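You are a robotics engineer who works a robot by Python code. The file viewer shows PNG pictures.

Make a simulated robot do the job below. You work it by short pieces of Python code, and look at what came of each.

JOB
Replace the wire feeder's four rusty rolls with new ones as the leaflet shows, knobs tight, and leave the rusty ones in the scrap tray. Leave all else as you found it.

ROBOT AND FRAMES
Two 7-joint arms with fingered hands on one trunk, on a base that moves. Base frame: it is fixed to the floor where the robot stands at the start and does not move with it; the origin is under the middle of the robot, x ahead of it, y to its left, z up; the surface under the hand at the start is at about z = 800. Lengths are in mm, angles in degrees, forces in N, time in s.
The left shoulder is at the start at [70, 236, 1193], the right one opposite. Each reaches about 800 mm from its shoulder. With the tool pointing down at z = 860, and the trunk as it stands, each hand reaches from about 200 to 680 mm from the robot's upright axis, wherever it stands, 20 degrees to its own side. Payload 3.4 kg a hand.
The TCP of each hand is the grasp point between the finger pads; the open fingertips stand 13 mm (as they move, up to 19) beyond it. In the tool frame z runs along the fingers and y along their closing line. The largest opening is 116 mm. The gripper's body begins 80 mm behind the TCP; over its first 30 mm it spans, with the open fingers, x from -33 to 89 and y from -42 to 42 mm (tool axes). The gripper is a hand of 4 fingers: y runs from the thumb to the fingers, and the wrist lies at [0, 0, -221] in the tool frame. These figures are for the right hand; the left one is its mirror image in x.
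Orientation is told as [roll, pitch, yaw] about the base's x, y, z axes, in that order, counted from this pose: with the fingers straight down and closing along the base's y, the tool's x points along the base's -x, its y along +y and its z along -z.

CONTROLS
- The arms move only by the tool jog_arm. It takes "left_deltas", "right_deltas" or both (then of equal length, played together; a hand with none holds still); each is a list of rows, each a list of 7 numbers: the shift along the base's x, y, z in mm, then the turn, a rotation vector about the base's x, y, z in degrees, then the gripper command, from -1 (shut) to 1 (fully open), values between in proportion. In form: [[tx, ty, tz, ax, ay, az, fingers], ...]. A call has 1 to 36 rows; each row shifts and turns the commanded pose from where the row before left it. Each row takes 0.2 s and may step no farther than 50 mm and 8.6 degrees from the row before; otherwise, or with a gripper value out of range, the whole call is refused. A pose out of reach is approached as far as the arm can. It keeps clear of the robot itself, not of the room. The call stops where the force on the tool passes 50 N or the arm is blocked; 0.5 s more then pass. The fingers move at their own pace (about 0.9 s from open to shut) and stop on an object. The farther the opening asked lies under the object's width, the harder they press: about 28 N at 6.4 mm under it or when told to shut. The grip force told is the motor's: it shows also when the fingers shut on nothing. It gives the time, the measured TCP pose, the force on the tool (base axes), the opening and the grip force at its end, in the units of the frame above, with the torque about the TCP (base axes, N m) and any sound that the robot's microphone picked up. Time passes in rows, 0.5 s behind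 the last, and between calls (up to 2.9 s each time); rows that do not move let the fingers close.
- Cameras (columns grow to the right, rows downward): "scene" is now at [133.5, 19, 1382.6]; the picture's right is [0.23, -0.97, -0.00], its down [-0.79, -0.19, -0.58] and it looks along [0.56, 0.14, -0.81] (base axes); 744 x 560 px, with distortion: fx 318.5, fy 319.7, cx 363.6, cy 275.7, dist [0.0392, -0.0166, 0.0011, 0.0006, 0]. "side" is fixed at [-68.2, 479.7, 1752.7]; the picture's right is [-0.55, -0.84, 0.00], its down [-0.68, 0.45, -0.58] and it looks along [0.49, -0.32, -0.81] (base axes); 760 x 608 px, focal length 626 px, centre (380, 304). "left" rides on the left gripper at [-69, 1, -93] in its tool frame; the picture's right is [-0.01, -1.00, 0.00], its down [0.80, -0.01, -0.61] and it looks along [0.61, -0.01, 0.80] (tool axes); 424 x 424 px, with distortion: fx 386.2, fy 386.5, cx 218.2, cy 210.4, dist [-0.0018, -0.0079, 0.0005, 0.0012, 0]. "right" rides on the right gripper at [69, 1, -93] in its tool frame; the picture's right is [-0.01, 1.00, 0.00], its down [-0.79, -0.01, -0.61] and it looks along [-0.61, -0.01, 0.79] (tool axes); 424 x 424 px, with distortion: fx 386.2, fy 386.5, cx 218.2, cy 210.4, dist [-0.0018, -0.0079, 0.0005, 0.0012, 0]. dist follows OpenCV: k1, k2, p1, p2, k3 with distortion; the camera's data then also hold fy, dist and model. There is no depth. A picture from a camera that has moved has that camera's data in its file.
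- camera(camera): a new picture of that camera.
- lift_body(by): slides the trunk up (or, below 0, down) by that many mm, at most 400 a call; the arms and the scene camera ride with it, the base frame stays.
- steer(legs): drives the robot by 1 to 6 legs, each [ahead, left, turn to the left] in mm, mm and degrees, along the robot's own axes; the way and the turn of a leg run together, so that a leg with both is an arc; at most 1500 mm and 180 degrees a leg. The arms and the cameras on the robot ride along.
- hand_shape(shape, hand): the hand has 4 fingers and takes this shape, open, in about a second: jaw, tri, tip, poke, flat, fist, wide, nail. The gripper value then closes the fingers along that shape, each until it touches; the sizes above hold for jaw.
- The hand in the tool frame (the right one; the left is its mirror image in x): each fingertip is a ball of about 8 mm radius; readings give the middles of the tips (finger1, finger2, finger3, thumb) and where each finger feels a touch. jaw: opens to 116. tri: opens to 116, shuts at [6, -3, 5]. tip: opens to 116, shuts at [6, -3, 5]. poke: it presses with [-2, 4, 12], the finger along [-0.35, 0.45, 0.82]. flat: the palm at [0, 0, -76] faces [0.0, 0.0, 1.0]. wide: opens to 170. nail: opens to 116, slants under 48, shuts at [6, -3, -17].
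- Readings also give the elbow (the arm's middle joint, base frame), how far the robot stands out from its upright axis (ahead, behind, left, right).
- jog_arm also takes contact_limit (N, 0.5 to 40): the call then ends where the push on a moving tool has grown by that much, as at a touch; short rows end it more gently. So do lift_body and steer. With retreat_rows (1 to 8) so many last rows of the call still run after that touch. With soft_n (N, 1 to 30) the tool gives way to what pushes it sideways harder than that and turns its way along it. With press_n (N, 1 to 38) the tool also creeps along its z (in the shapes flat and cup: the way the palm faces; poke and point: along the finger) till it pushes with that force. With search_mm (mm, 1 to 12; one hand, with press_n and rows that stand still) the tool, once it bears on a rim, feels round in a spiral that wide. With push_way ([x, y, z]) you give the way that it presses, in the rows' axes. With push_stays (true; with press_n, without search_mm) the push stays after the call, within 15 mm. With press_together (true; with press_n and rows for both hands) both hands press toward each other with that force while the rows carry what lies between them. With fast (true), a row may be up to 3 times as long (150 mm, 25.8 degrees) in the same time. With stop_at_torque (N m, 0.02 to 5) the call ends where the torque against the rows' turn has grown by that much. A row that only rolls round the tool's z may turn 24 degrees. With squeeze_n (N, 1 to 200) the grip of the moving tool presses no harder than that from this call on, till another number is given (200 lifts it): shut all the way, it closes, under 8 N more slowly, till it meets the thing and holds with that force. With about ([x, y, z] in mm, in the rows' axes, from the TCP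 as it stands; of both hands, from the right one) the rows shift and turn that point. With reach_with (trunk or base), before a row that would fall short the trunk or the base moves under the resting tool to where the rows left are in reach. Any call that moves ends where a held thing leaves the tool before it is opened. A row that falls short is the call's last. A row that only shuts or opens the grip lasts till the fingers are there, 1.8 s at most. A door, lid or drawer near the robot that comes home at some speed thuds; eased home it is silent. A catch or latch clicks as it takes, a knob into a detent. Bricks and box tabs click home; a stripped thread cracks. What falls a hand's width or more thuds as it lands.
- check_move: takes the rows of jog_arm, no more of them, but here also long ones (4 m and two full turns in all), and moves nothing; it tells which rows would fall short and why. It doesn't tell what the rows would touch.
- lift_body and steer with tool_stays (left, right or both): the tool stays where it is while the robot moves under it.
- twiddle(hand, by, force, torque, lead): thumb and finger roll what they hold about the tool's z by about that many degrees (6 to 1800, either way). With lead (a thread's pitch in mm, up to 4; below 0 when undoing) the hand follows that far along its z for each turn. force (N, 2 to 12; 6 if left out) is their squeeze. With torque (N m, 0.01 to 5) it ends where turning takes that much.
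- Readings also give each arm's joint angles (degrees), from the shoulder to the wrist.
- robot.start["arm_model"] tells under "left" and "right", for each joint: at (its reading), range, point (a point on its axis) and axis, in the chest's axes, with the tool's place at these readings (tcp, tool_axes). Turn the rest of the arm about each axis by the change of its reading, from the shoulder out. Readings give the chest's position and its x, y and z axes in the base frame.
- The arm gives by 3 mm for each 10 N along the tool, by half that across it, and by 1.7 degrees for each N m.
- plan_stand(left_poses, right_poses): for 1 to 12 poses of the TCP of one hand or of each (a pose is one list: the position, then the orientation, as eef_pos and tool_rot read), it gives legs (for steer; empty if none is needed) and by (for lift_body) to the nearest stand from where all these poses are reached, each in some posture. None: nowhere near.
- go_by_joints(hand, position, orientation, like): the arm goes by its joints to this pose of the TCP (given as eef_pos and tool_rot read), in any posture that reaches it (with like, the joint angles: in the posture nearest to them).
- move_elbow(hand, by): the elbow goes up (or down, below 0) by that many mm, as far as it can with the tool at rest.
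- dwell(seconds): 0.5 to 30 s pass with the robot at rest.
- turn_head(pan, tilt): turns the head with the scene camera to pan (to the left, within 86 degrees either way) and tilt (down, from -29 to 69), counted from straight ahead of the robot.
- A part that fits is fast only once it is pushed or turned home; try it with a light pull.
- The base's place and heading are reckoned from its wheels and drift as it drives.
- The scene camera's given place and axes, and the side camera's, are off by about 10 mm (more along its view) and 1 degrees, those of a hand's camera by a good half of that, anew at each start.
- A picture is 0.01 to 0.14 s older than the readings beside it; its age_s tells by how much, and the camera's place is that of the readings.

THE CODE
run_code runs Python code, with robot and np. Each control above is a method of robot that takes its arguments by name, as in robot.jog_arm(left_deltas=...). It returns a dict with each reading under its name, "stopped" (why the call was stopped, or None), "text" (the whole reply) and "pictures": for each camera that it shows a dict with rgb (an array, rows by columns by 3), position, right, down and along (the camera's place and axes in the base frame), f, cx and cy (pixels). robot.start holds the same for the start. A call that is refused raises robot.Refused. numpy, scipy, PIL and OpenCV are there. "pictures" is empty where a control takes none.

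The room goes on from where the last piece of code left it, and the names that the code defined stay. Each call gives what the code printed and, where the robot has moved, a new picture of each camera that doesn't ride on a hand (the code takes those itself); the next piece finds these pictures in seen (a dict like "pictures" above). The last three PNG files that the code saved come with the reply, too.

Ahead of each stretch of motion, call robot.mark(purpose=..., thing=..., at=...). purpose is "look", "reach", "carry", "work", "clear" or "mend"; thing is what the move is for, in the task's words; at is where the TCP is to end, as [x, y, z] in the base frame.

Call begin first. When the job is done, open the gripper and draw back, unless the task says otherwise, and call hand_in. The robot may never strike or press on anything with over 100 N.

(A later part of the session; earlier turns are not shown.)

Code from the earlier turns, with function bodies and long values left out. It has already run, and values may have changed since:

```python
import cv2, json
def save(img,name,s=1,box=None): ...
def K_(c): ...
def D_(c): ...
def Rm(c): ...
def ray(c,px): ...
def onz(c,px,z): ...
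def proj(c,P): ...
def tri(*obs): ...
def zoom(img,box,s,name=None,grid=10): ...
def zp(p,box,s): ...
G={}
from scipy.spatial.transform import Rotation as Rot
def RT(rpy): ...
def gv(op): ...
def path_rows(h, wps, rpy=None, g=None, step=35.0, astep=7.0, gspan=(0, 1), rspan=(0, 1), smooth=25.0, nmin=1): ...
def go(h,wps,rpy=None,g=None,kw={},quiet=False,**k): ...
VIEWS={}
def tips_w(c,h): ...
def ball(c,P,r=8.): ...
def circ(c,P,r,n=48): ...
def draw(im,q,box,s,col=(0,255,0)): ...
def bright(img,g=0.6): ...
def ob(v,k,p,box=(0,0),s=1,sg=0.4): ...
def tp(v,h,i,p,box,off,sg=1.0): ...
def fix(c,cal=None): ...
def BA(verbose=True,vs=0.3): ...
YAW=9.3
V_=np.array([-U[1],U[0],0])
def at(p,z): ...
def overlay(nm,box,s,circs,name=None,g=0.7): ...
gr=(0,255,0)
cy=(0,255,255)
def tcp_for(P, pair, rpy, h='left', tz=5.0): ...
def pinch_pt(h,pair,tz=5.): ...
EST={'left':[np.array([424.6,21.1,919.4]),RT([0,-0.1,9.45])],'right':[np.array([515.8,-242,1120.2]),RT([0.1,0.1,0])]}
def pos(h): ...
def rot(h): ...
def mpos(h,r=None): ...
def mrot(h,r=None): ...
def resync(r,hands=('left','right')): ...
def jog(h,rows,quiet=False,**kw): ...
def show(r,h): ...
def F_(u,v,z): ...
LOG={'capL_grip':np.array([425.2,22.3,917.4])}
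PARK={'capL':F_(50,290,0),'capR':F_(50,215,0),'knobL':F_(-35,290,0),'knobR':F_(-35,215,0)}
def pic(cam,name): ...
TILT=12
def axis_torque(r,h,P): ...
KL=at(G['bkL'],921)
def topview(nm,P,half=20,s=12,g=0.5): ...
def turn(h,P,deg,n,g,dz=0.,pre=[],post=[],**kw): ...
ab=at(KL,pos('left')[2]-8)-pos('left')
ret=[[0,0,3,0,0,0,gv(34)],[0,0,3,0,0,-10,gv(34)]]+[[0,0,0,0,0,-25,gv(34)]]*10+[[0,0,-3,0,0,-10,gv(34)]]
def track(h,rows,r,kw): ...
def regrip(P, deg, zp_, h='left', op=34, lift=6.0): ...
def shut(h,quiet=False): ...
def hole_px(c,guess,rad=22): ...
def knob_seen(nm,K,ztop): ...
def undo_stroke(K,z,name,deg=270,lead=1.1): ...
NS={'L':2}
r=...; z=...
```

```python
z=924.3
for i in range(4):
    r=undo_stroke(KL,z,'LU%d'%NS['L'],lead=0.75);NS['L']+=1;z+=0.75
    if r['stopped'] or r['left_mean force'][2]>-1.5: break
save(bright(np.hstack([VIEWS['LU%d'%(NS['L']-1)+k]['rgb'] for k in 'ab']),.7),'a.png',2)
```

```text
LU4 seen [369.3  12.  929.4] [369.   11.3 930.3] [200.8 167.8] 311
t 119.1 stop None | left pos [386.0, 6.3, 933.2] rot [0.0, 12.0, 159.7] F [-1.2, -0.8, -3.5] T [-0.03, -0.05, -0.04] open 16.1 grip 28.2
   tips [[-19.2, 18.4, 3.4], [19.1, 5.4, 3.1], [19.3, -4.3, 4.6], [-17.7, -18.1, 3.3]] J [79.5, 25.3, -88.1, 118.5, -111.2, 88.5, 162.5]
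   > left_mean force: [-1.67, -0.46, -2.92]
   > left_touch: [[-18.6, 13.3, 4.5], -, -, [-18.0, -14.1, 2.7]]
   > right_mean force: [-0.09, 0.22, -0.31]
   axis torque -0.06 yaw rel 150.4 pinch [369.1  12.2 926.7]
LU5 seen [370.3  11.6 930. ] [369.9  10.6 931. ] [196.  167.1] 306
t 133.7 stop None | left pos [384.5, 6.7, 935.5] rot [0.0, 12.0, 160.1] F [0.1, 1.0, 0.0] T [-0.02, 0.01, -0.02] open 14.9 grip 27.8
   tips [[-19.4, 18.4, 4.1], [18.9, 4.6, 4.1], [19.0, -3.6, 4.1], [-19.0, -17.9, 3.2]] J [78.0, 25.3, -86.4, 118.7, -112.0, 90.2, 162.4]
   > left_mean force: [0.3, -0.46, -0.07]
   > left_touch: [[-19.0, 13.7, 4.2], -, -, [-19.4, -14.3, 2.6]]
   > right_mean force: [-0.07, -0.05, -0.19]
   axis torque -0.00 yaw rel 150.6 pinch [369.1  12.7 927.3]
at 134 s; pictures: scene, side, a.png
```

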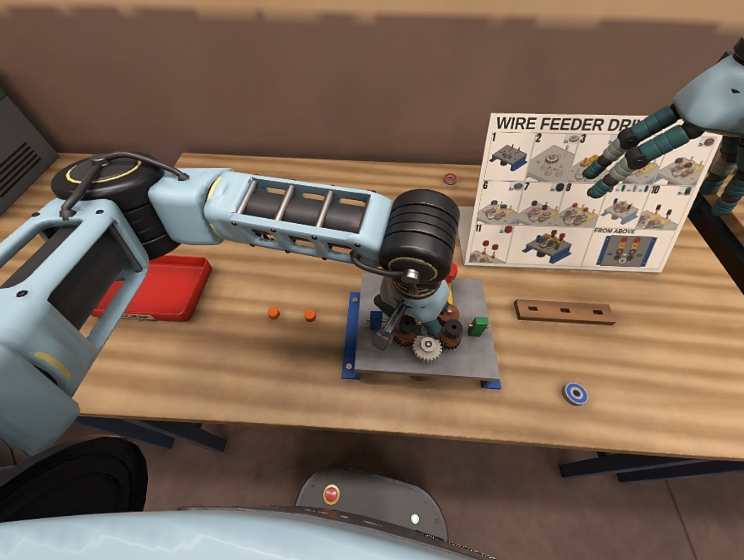

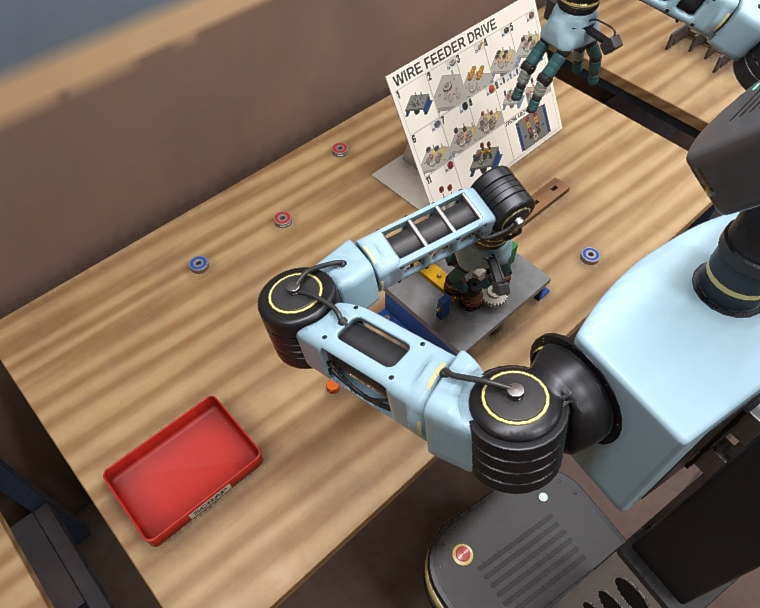

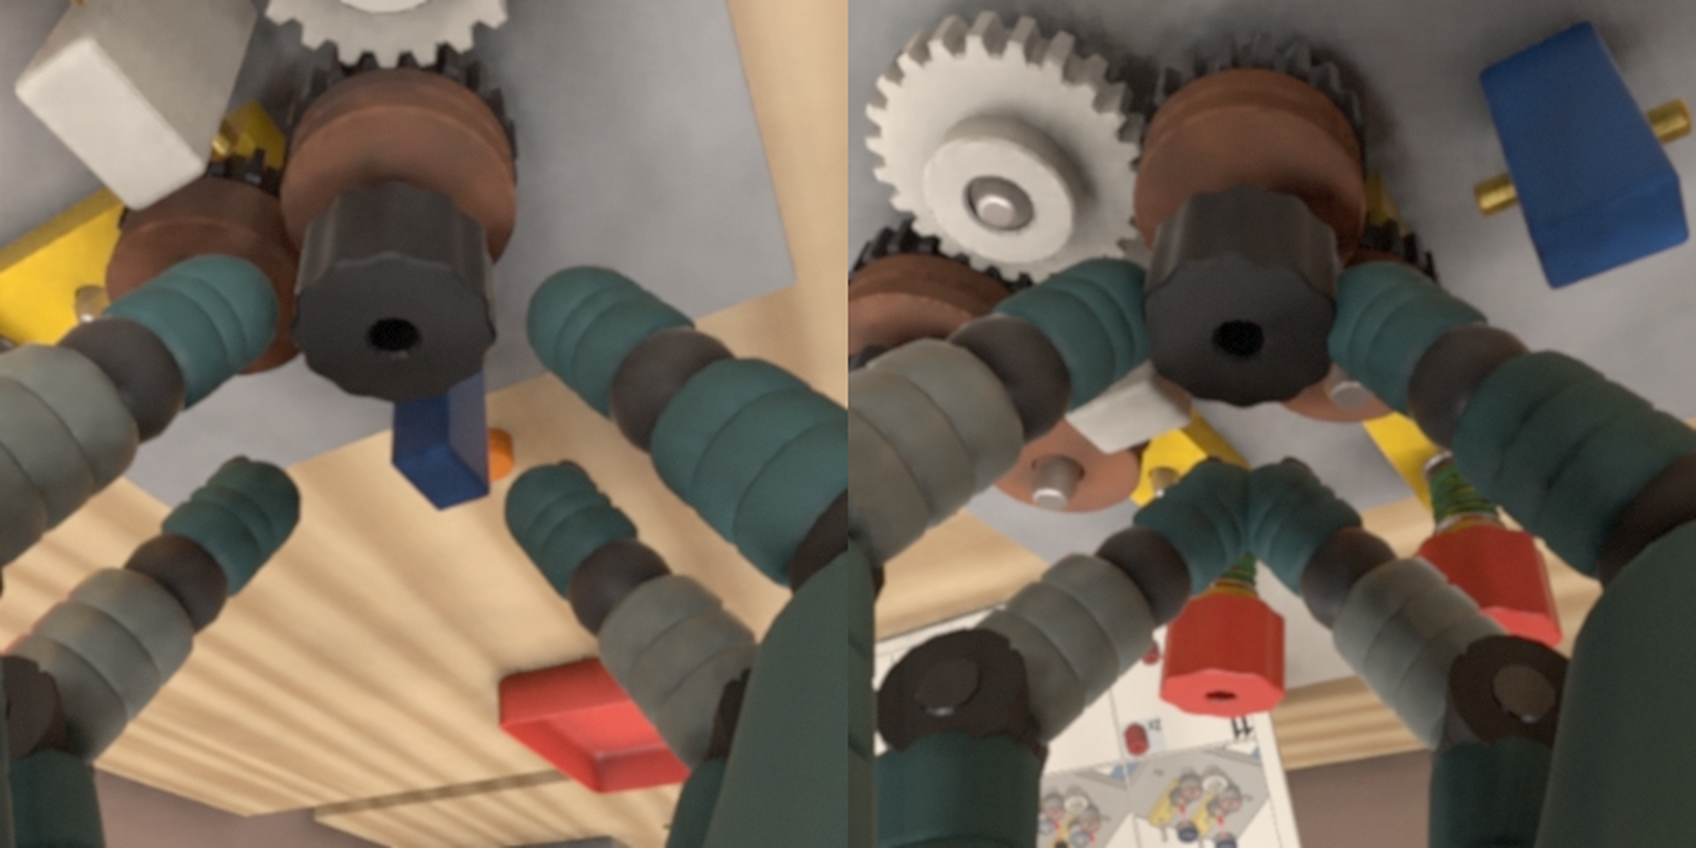

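```python
rpy=[0,TILT,YAW]
T=tcp_for(at(PARK['knobL'],826),-19,rpy)
robot.mark(purpose='carry',thing='left black knob',at=(T-[0,0,7]).tolist())
r=jog('left',[[0,0,4,0,0,0,-1]]*4,contact_limit=5)
pic('left','L22');save(bright(VIEWS['L22']['rgb'],.7),'a.png',2)
if not r['stopped']:
    p=pos('left')
    r=go('left',[at(p,985),at(T,965),T],rpy,step=30,smooth=40,rspan=(0.03,0.9))
    r=jog('left',[[0,0,-1.5,0,0,0,-1]]*9,contact_limit=3)
    pic('left','L23');save(bright(VIEWS['L23']['rgb'],.7),'b.png',2);print(pinch_pt('left',-19))
```

```text
t 135.2 stop None | left pos [385.7, 6.2, 952.1] rot [0.0, 12.0, 160.1] F [0.8, -0.4, 0.2] T [-0.04, 0.02, 0.01] open 15.0 grip 28.0
   tips [[-19.4, 18.4, 4.1], [18.9, 4.6, 4.1], [19.0, -3.6, 4.1], [-19.0, -17.9, 3.2]] J [79.3, 25.1, -84.7, 118.8, -109.9, 91.7, 162.3]
   > left_touch: [[-19.1, 14.0, 3.5], -, -, [-18.8, -12.8, 3.0]]
   err [ 0.2 -0.4 -0.1] est [385.6   6.5 952.2]
t 142.5 stop None | left pos [295.6, 257.4, 833.4] rot [0.1, 11.9, 9.3] F [0.1, 0.1, -0.6] T [-0.02, -0.02, 0.0] open 14.9 grip 27.7
   tips [[-19.8, 17.4, 3.8], [18.9, 4.6, 4.1], [19.0, -3.6, 4.1], [-18.7, -17.9, 3.1]] J [63.5, 74.8, -90.4, 128.8, -101.4, 79.5, -26.0]
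   > left_touch: [[-19.2, 14.3, 4.0], -, -, [-19.3, -13.1, 2.8]]
   err [ 0.3  0.3 -1.4] est [295.4 257.2 834.5]
t 144.8 stop stopped in row 9 (left hand): the force on the tool changed by as much as was asked; the commanded pose now lies on the row's line, as far along as the tool got | left pos [295.2, 257.2, 824.7] rot [0.1, 11.9, 9.4] F [0.6, -0.1, 1.6] T [0.0, -0.03, -0.02] open 14.9 grip 27.9
   tips [[-19.8, 17.4, 3.8], [18.9, 4.6, 4.1], [19.0, -3.6, 4.1], [-18.7, -17.9, 3.1]] J [62.4, 74.1, -91.0, 127.9, -102.6, 78.4, -26.0]
   > left_touch: [[-18.6, 14.3, 3.9], -, -, [-19.2, -13.3, 3.5]]
   > stopped in row 9 (left hand): the force on the tool changed by as much as was asked; the commanded pose now lies on the row's line, as far along as the tool got
   err [-0.2 -0.   3.7] est [295.3 257.2 824.7]
[312.6 260.1 815.9]
at 145 s; pictures: scene, side, a.png, b.png
```

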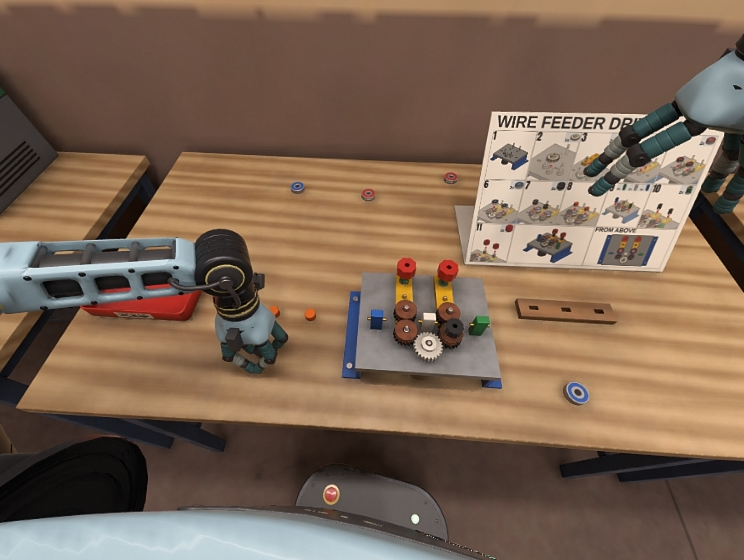

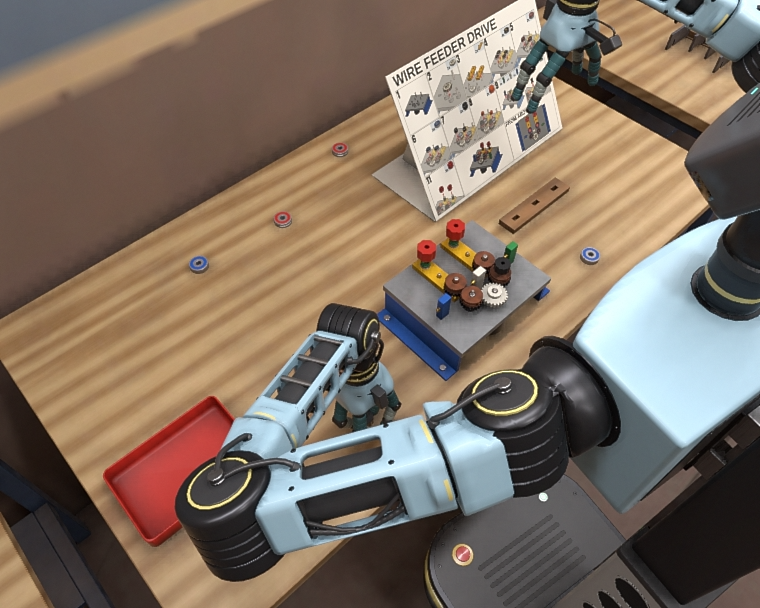

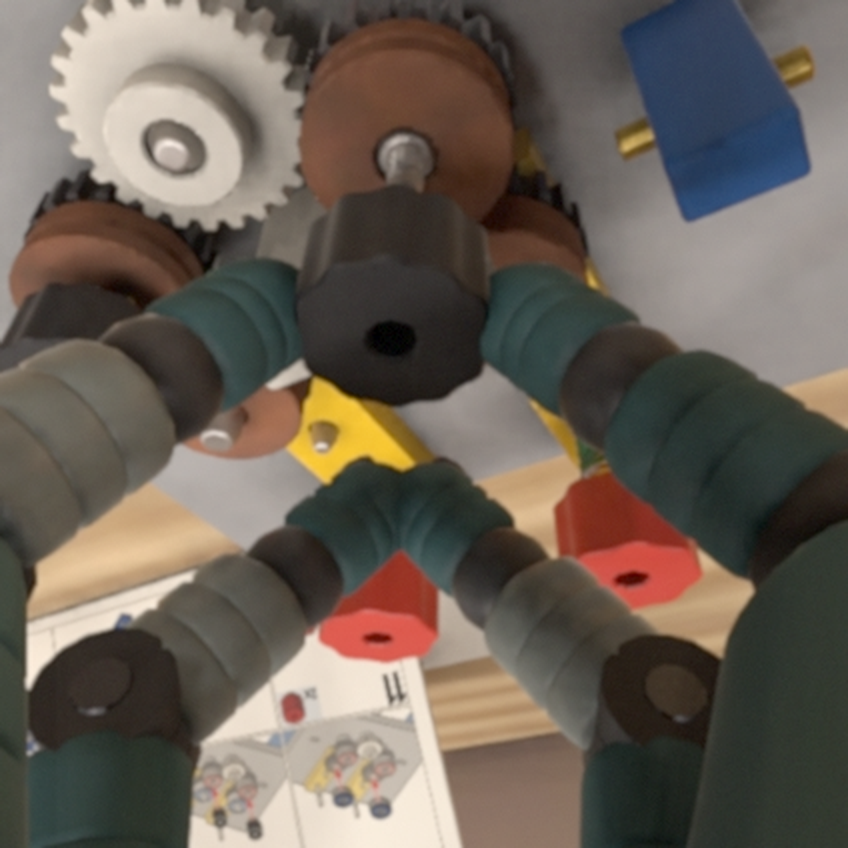

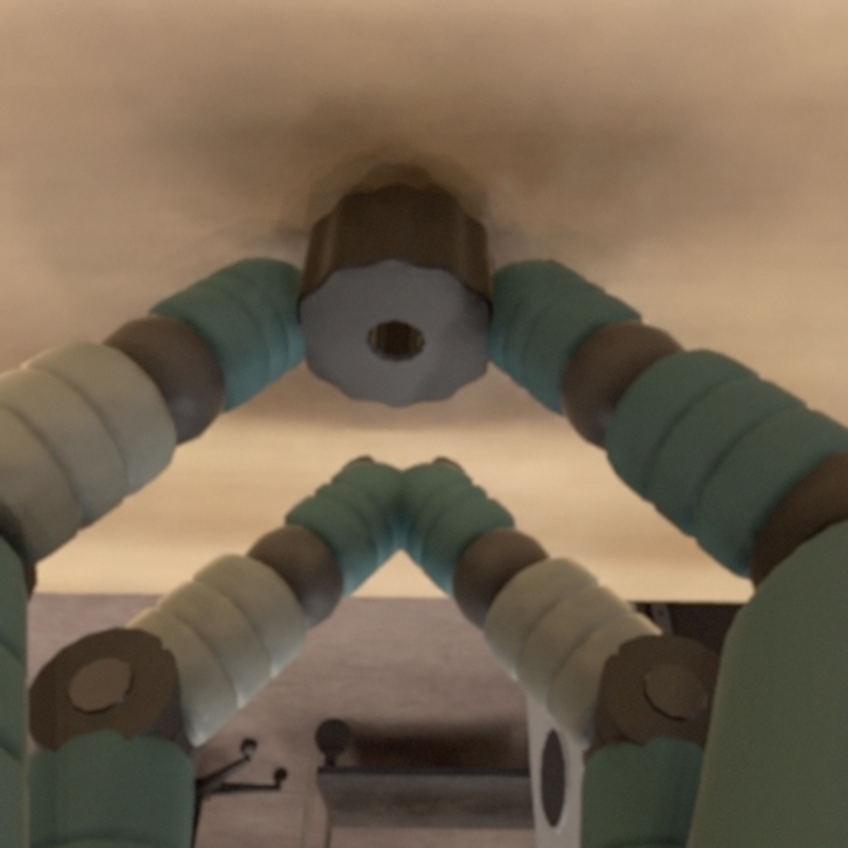

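```python
LOG['knobL_park']=pinch_pt('left',-19)
robot.mark(purpose='clear',thing='left black knob',at=(pos('left')+[0,0,28]).tolist())
r=jog('left',[[0,0,0,0,0,0,gv(34)]],quiet=True)
r=jog('left',[[0,0,10,0,0,0,gv(34)],[0,0,18,0,0,0,gv(34)]],quiet=True)
pic('left','L24')
KR=at(G['bkR'],921)
rpy=[0,TILT,YAW-170]
T=tcp_for(at(KR,942),-19,rpy)
p=pos('left')
rows=path_rows('left',[at(p-20*V_,965),at(T+30*V_,985),T],rpy,gv(34),step=30,smooth=40,rspan=(0.06,0.98),astep=7.4)
print(len(rows),np.abs(np.array(rows)[:,3:6]).max(),robot.check_move(left_deltas=rows)['text'])
robot.mark(purpose='reach',thing='right black knob',at=(T-[0,0,21]).tolist())
r=jog('left',rows)
pic('left','L25');print(knob_seen('L25',KR,926.7))
cs=[]
for k in ('orL','orR'): cs+=[(at(G[k],912),3,gr),(at(G[k],905),17.5,cy)]
for k in ('bkL','bkR'): cs+=[(G[k],13,gr),(at(G[k],905),17.5,cy)]
overlay('L25',(0,0,424,424),3,cs,'a.png');save(bright(VIEWS['L24']['rgb'],.7),'b.png',2)
```

```text
29 7.645497964332832 every row is in reach
left fingertips at the last pose, as now bent (base frame): [[390.0, -83.0, 943.0], [425.0, -70.0, 949.0], [408.0, -23.0, 950.0], [374.0, -35.0, 942.0]]
t 154.0 stop None | left pos [397.8, -53.8, 949.7] rot [-0.4, 12.1, -160.6] F [0.1, 0.2, 0.4] T [0.01, 0.0, 0.01] open 34.0 grip 0.0
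   tips [[-18.5, 25.1, 4.2], [18.2, 25.2, 5.1], [19.7, -24.9, 4.7], [-17.6, -25.6, 4.4]] J [91.5, 5.7, -94.7, 100.2, -100.5, 90.5, -155.7]
   err [ 0.2 -0.6 -1.1] est [397.6 -53.4 950.6]
(array([381.3, -59.9, 926.9]), array([381.5, -59.9, 926.7]), array([200. , 121.3]), np.int32(308))
at 154 s; pictures: scene, side, a.png, b.png
```

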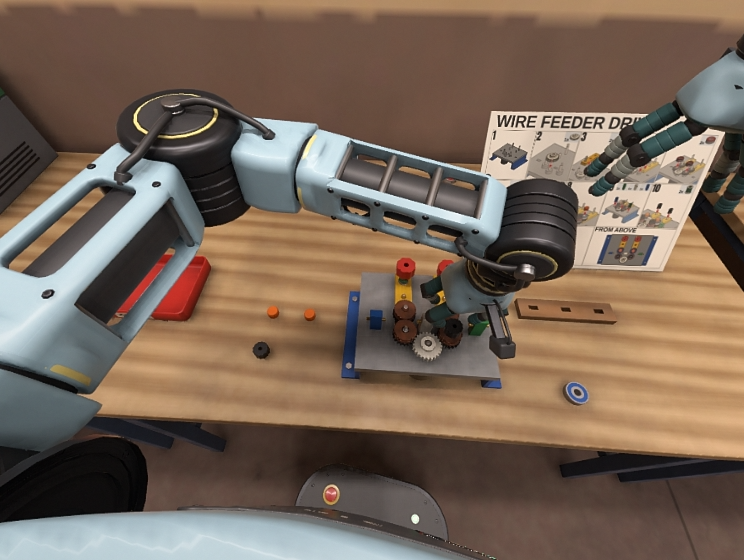

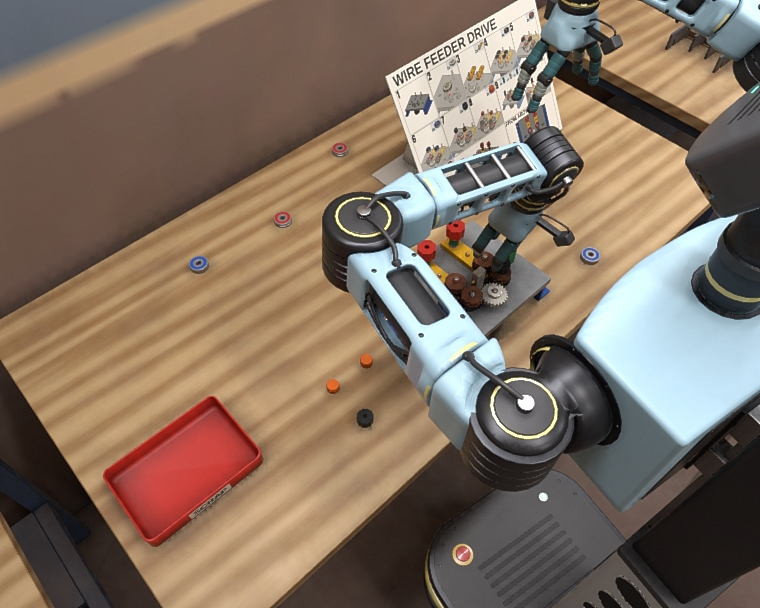

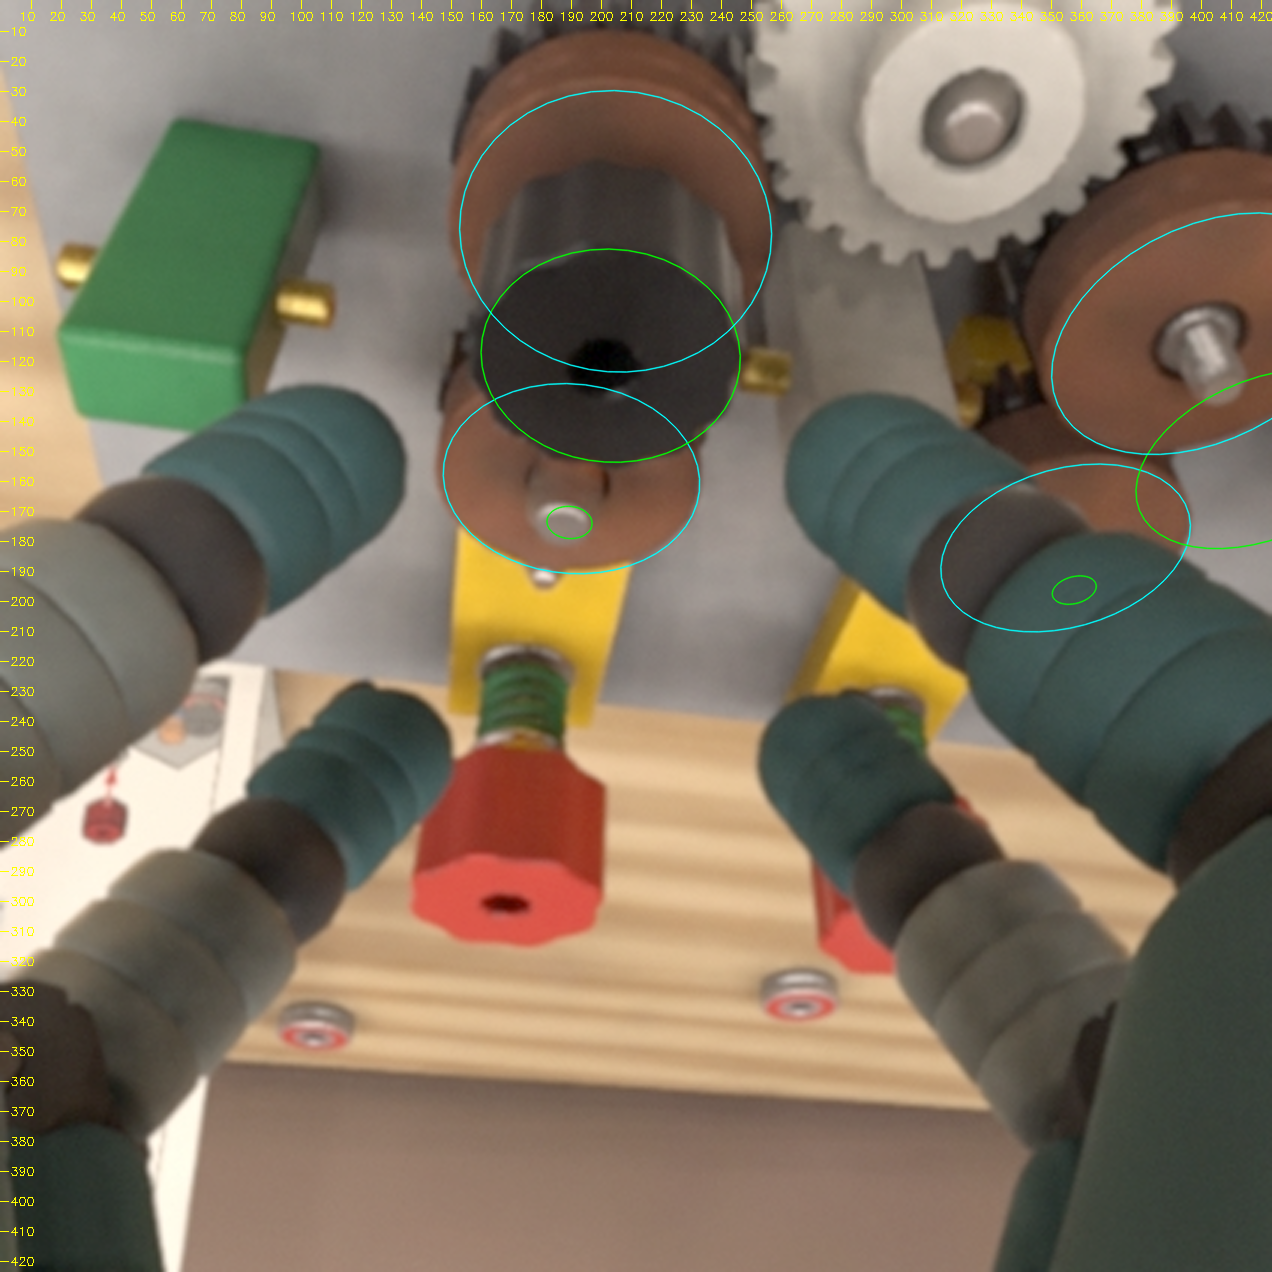

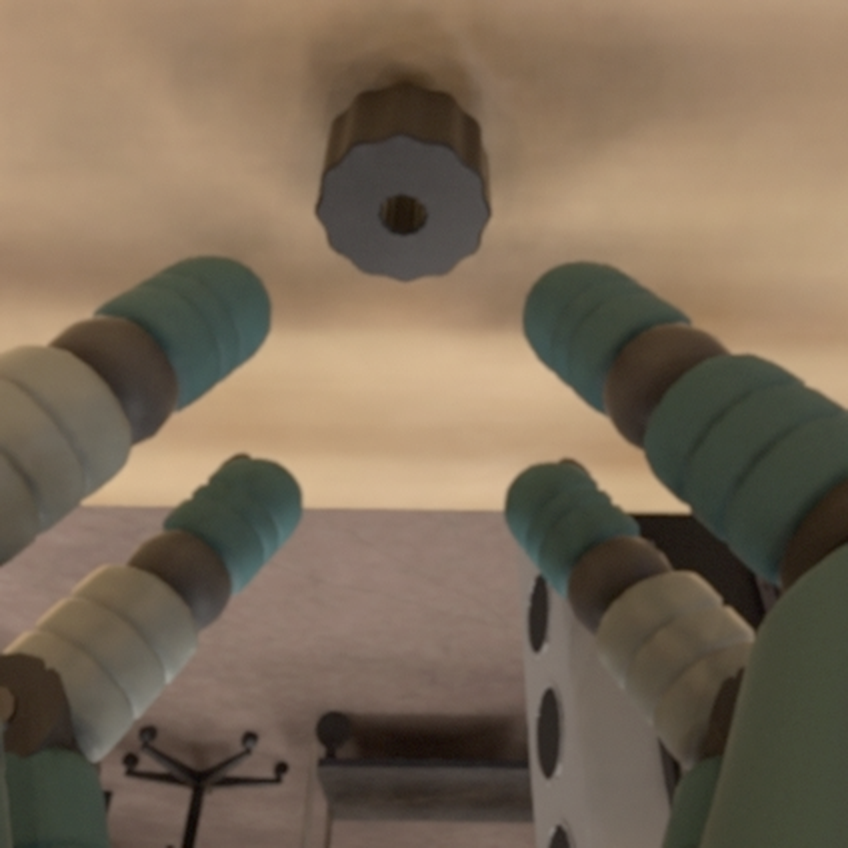

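```python
for k,p,sg in [('bkR',(601,365),.7),('redR',(506,904),.7),('nR2',(315,1037),.5),('nR1',(800,1007),.5),('green',(157,383),1.5),('k11a',(104,822),1.5)]: ob('L25',k,p,(0,0),3,sg)
BA(False,vs=0.55)
for k in ('bkL','bkR','orL','orR','nR1','nR2','nB1','nB2','cFL'): print(k,G[k])
KR=at(G['bkR'],921)
T=tcp_for(at(KR,921),-19,rpy)
r=go('left',[T],rpy,step=10,kw=dict(contact_limit=6))
assert not r['stopped']
r=shut('left')
robot.mark(purpose='work',thing='right black knob',at=pos('left').tolist())
pic('left','L26')
r=turn('left',KR,25,5,-1,stop_at_torque=0.3)
pic('left','L27')
save(bright(np.hstack([VIEWS[k]['rgb'] for k in ('L26','L27')]),.7),'a.png',2)
```

```text
bkL [369.1  11.8 926.9]
bkR [380.9 -59.3 926.9]
orL [406.   18.  918.4]
orR [417.8 -53.2 918.3]
nR1 [781.3 164.3 812. ]
nR2 [898.3 -42.5 812. ]
nB1 [764.4 355.5 812. ]
nB2 [ 367.1 -291.1  812. ]
cFL [487.  112.2 870.2]
t 155.3 stop None | left pos [396.1, -52.4, 930.0] rot [-0.4, 12.1, -160.6] F [0.0, -0.6, -0.2] T [-0.01, -0.01, 0.01] open 34.0 grip 0.1
   tips [[-18.5, 25.1, 4.2], [18.2, 25.2, 5.1], [19.7, -24.9, 4.7], [-17.6, -25.6, 4.4]] J [89.9, 5.5, -96.7, 99.9, -102.5, 88.7, -155.4]
   err [-1.4  1.1  0.2] est [397.2 -53.2 929.9]
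t 157.5 stop None | left pos [396.5, -52.0, 930.1] rot [-0.4, 12.3, -160.5] F [0.3, 1.7, 0.4] T [-0.05, -0.06, 0.02] open 14.0 grip 27.8
   tips [[-19.5, 19.0, 4.0], [19.5, 4.8, 4.8], [18.7, -4.5, 4.3], [-18.0, -17.7, 2.9]] J [89.9, 5.6, -96.7, 99.9, -102.5, 88.6, -155.3]
   > left_mean force: [0.02, 0.77, 0.37]
   > left_touch: [[-18.6, 13.2, 3.5], -, -, [-18.1, -13.4, 3.9]]
   > right_mean force: [0.18, -0.16, 0.08]
t 159.7 stop None | left pos [393.7, -46.6, 928.8] rot [0.1, 11.9, -135.9] F [1.0, 1.2, 0.5] T [-0.05, -0.03, -0.12] open 14.1 grip 27.9
   tips [[-19.5, 19.0, 4.0], [19.5, 4.8, 4.8], [18.7, -4.5, 4.3], [-17.9, -17.8, 4.2]] J [88.8, 3.8, -95.8, 96.8, -100.1, 93.0, -132.6]
   > left_touch: [[-19.7, 14.0, 4.1], -, -, [-17.6, -12.6, 3.4]]
   axis torque -0.12 yaw rel -145.0 pinch [380.3 -58.9 920.9]
at 160 s; pictures: scene, side, a.png
```

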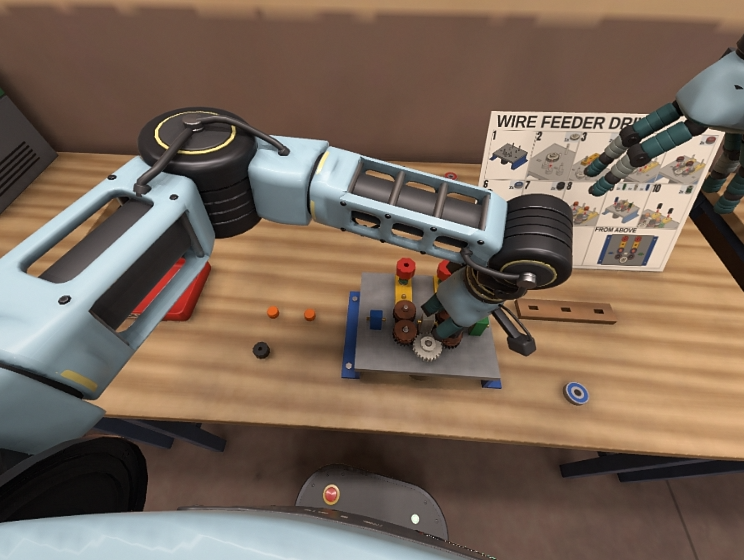

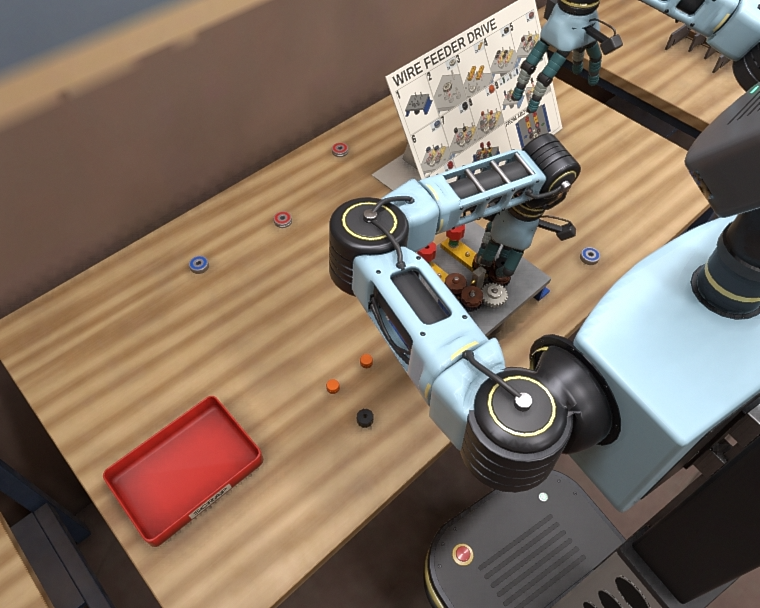

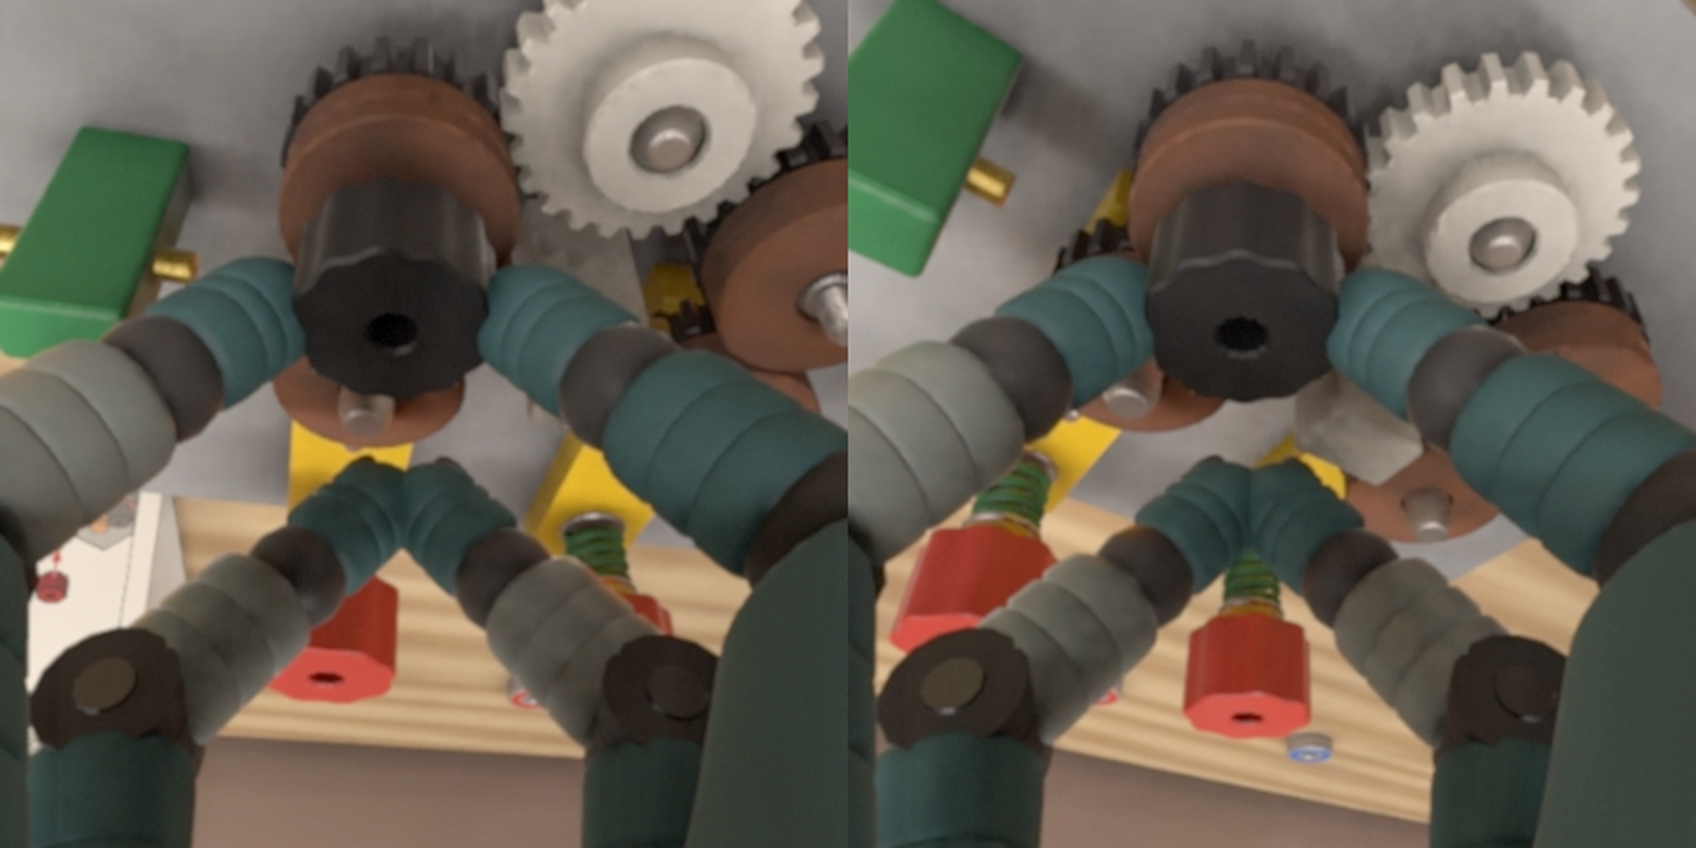

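```python
r=turn('left',KR,273,32,-1,dz=0.75,stop_at_torque=0.6)
assert not r['stopped']
z=921.6
def pull(h='left',d=2):
    r=jog(h,[[0,0,d,0,0,0,-1]]+[[0,0,0,0,0,0,-1]]*2,quiet=True);print('pull',r[h+'_mean force'],r['stopped'],[l for l in r['text'].split('\n') if 'heard' in l]);return r
for i in range(2,7):
    regrip(KR,-298,z)
    pic('left','RU%da'%i);print(i,'seen',*knob_seen('RU%da'%i,KR,z+6))
    shut('left',True)
    r=turn('left',KR,298,35,-1,dz=0.8,stop_at_torque=0.6)
    z+=0.8
    if r['stopped']: break
    if i>=4:
        r=pull()
        if r['left_mean force'][2]>-1.3: break
pic('left','L28')
save(bright(np.hstack([VIEWS[k]['rgb'] for k in ('RU%da'%i,'L28')]),.7),'a.png',2)
```

```text
t 166.6 stop None | left pos [394.8, -71.2, 930.9] rot [0.1, 12.0, 137.4] F [1.4, -0.2, 2.8] T [0.01, 0.01, -0.04] open 14.1 grip 27.7
   tips [[-19.5, 19.0, 4.0], [19.5, 4.8, 4.8], [18.7, -4.5, 4.3], [-18.4, -18.7, 4.0]] J [78.0, 11.9, -86.1, 104.3, -110.2, 86.3, 139.0]
   > left_touch: [[-19.2, 14.2, 4.4], -, -, [-18.8, -12.7, 3.5]]
   axis torque -0.03 yaw rel 128.0 pinch [381.3 -58.7 921.6]
2 seen [381.2 -60.1 925.7] [379.4 -60.6 927.6] [196.6 165.1] 358
t 181.6 stop None | left pos [394.9, -72.2, 930.1] rot [0.0, 11.6, 137.3] F [2.6, -2.0, 0.8] T [-0.01, 0.0, -0.02] open 15.6 grip 28.6
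   tips [[-19.0, 18.6, 3.9], [18.5, 3.8, 4.0], [19.4, -4.4, 4.6], [-19.4, -18.6, 3.5]] J [76.9, 11.7, -85.0, 104.1, -110.8, 87.4, 138.5]
   > left_touch: [[-19.0, 13.5, 4.2], -, -, [-19.1, -13.8, 3.1]]
   axis torque -0.01 yaw rel 127.9 pinch [381.4 -59.8 921.5]
3 seen [380.9 -59.1 928.4] [380.9 -59.1 928.4] [200.3 171.8] 317
t 196.4 stop None | left pos [393.0, -71.4, 930.8] rot [-0.1, 11.9, 137.0] F [-1.9, 1.0, 0.0] T [-0.05, 0.02, -0.01] open 15.9 grip 28.0
   tips [[-19.3, 18.5, 3.6], [18.4, 5.0, 3.9], [18.6, -3.5, 3.4], [-18.9, -18.0, 3.5]] J [75.5, 11.6, -83.7, 104.6, -112.1, 88.8, 137.9]
   > left_touch: [[-17.6, 13.2, 3.6], -, -, [-19.1, -14.0, 3.3]]
   axis torque -0.02 yaw rel 127.8 pinch [380.6 -58.8 922.6]
4 seen [381.1 -59.9 929.3] [381.2 -59.9 929.2] [197.2 169.8] 326
t 211.2 stop None | left pos [395.0, -70.8, 930.9] rot [0.1, 12.0, 137.3] F [2.4, -1.5, 0.0] T [-0.02, -0.03, -0.03] open 16.0 grip 28.5
   tips [[-19.1, 18.5, 4.1], [19.1, 4.4, 2.1], [19.4, -3.6, 4.9], [-18.3, -17.7, 3.3]] J [74.3, 11.8, -82.8, 104.8, -113.0, 89.4, 137.8]
   > left_touch: [[-17.9, 14.1, 5.1], -, -, [-19.1, -13.2, 3.1]]
   axis torque -0.02 yaw rel 127.7 pinch [381.3 -59.5 923.5]
pull [2.35, 0.53, -3.69] None []
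5 seen [381.  -59.6 929.8] [380.8 -59.6 930. ] [199.3 168.9] 334
t 227.0 stop None | left pos [393.5, -71.7, 931.6] rot [0.1, 11.8, 137.1] F [-1.1, 0.9, 0.9] T [0.02, 0.05, 0.01] open 16.7 grip 27.9
   tips [[-18.6, 18.1, 3.9], [18.6, 4.0, 4.2], [18.4, -4.6, 4.2], [-19.1, -19.4, 2.5]] J [76.8, 11.8, -86.1, 104.1, -111.3, 86.2, 138.4]
   > left_touch: [[-18.4, 13.1, 3.4], -, -, [-18.8, -13.9, 3.0]]
   axis torque 0.01 yaw rel 127.7 pinch [380.5 -59.6 924.3]
pull [-0.43, 0.08, -0.27] None []
at 228 s; pictures: scene, side, a.png
```

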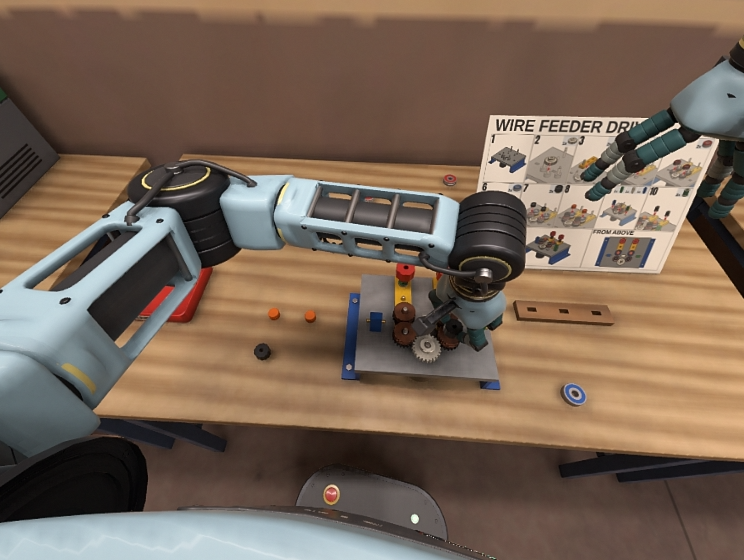

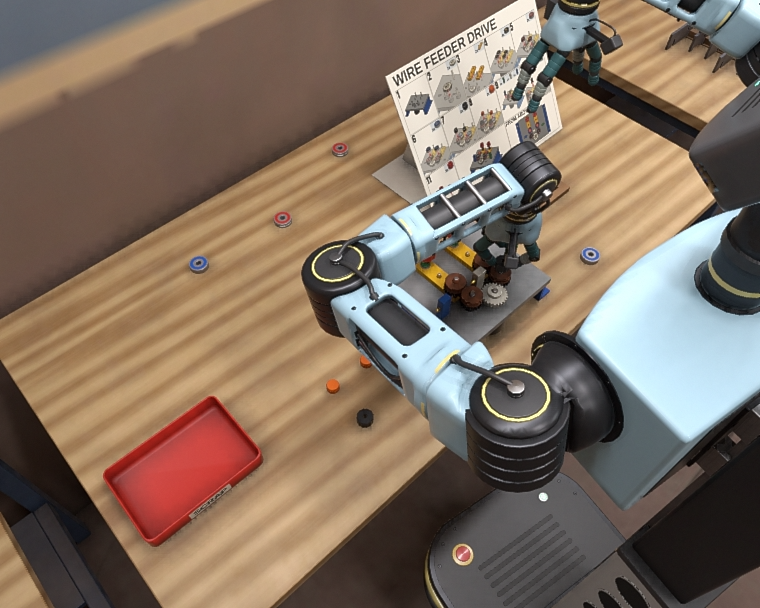

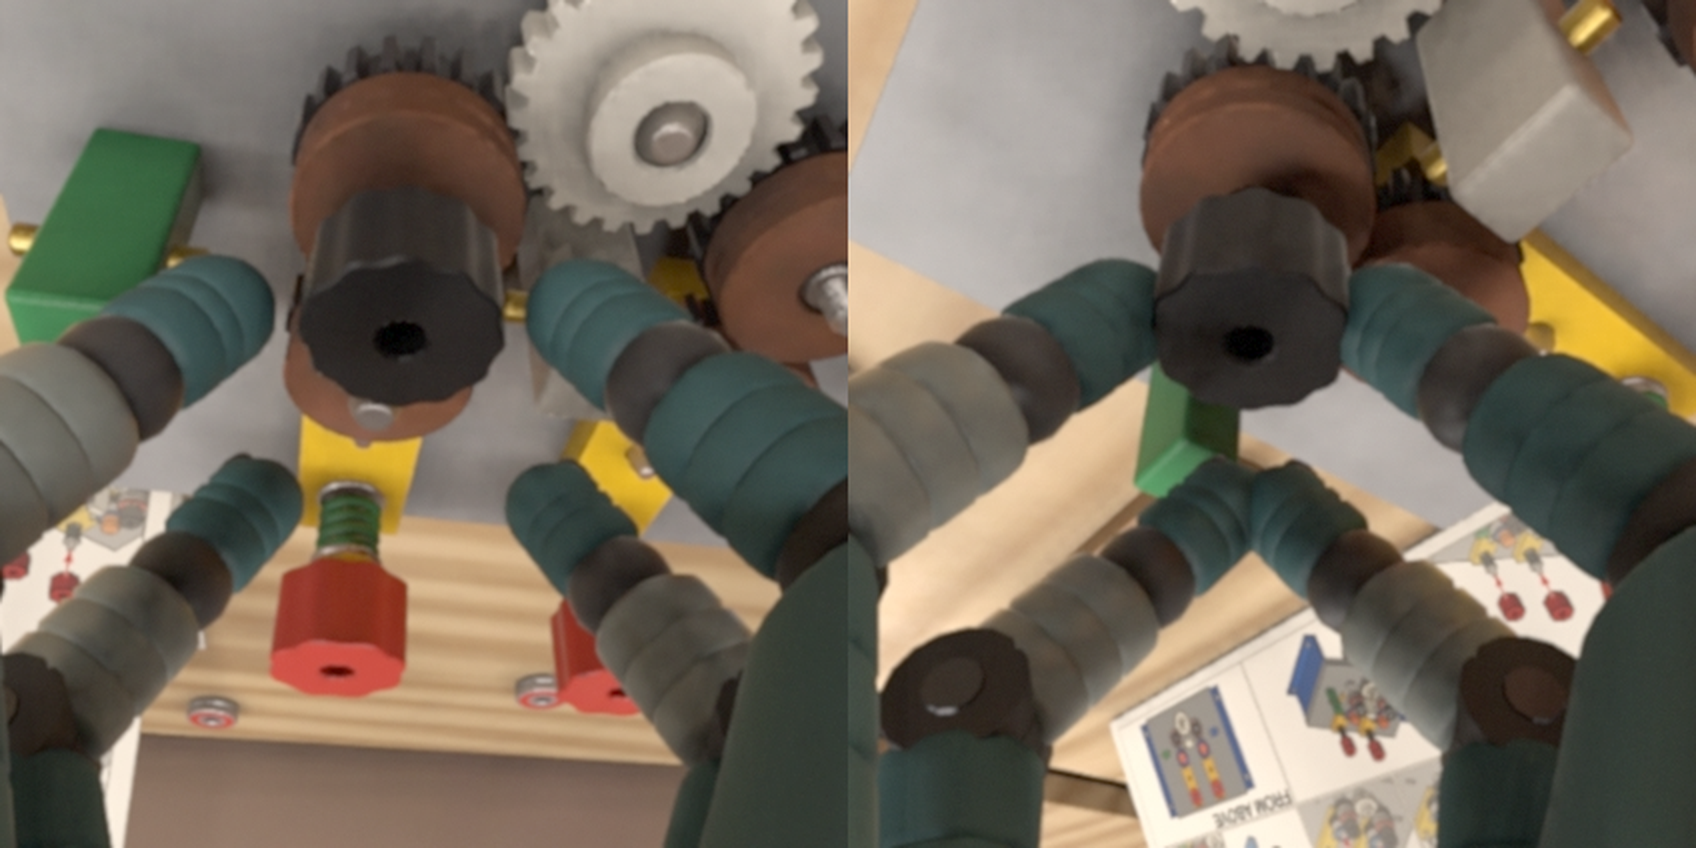

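```python
rpy=[0,TILT,YAW]
T=tcp_for(at(PARK['knobR'],822),-19,rpy)
robot.mark(purpose='carry',thing='right black knob',at=(T-[0,0,6]).tolist())
r=jog('left',[[0,0,4,0,0,0,-1]]*3,contact_limit=5)
assert not r['stopped']
p=pos('left')
r=go('left',[at(p,985),at(T,975),T],rpy,step=30,smooth=40,rspan=(0.05,0.9))
r=jog('left',[[0,0,-1.5,0,0,0,-1]]*8,contact_limit=3)
pic('left','L29');save(bright(VIEWS['L29']['rgb'],.7),'b.png',2);print(pinch_pt('left',-19))
pic('scene','S29');pic('side','D29')
zoom(VIEWS['S29']['rgb'],(365,285,495,370),10,'a.png');
```

```text
t 228.7 stop None | left pos [393.0, -71.3, 945.8] rot [0.0, 11.9, 137.0] F [-0.2, 0.6, 0.0] T [-0.02, 0.03, -0.02] open 16.7 grip 27.1
   tips [[-18.6, 18.1, 3.9], [18.6, 4.0, 4.2], [18.4, -4.6, 4.2], [-19.1, -19.4, 2.5]] J [78.0, 11.7, -84.8, 104.8, -109.9, 87.6, 138.7]
   > left_touch: [[-17.9, 12.7, 3.6], -, -, [-18.5, -14.1, 2.7]]
   err [-0.2  0.6 -1.1] est [393.1 -71.7 946.7]
t 234.9 stop None | left pos [307.7, 184.0, 832.0] rot [0.0, 12.0, 9.0] F [-0.8, 0.8, 0.1] T [-0.01, 0.0, 0.0] open 16.7 grip 27.6
   tips [[-19.2, 17.5, 4.4], [18.6, 4.0, 4.2], [18.4, -4.6, 4.2], [-19.1, -19.4, 2.5]] J [61.1, 59.1, -88.3, 124.9, -103.9, 82.7, -14.8]
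   > left_touch: [[-18.1, 12.7, 4.5], -, -, [-19.5, -14.6, 2.5]]
   err [0.3 0.9 1.2] est [307.5 183.4 831.1]
t 236.9 stop stopped in row 8 (left hand): the force on the tool changed by as much as was asked; the commanded pose now lies on the row's line, as far along as the tool got | left pos [308.4, 182.7, 823.1] rot [0.0, 11.9, 9.1] F [0.5, 0.5, 1.9] T [0.04, -0.06, 0.01] open 16.7 grip 27.3
   tips [[-19.2, 17.5, 4.4], [18.6, 4.0, 4.2], [18.4, -4.6, 4.2], [-19.1, -19.4, 2.5]] J [60.3, 58.5, -88.8, 123.9, -104.9, 81.9, -15.0]
   > left_touch: [[-18.3, 12.5, 3.4], -, -, [-18.7, -13.8, 3.1]]
   > stopped in row 8 (left hand): the force on the tool changed by as much as was asked; the commanded pose now lies on the row's line, as far along as the tool got
   err [ 0.9 -0.7  4. ] est [307.7 183.2 823.1]
[325.  186.  814.3]
at 237 s; pictures: scene, side, b.png, a.png
```

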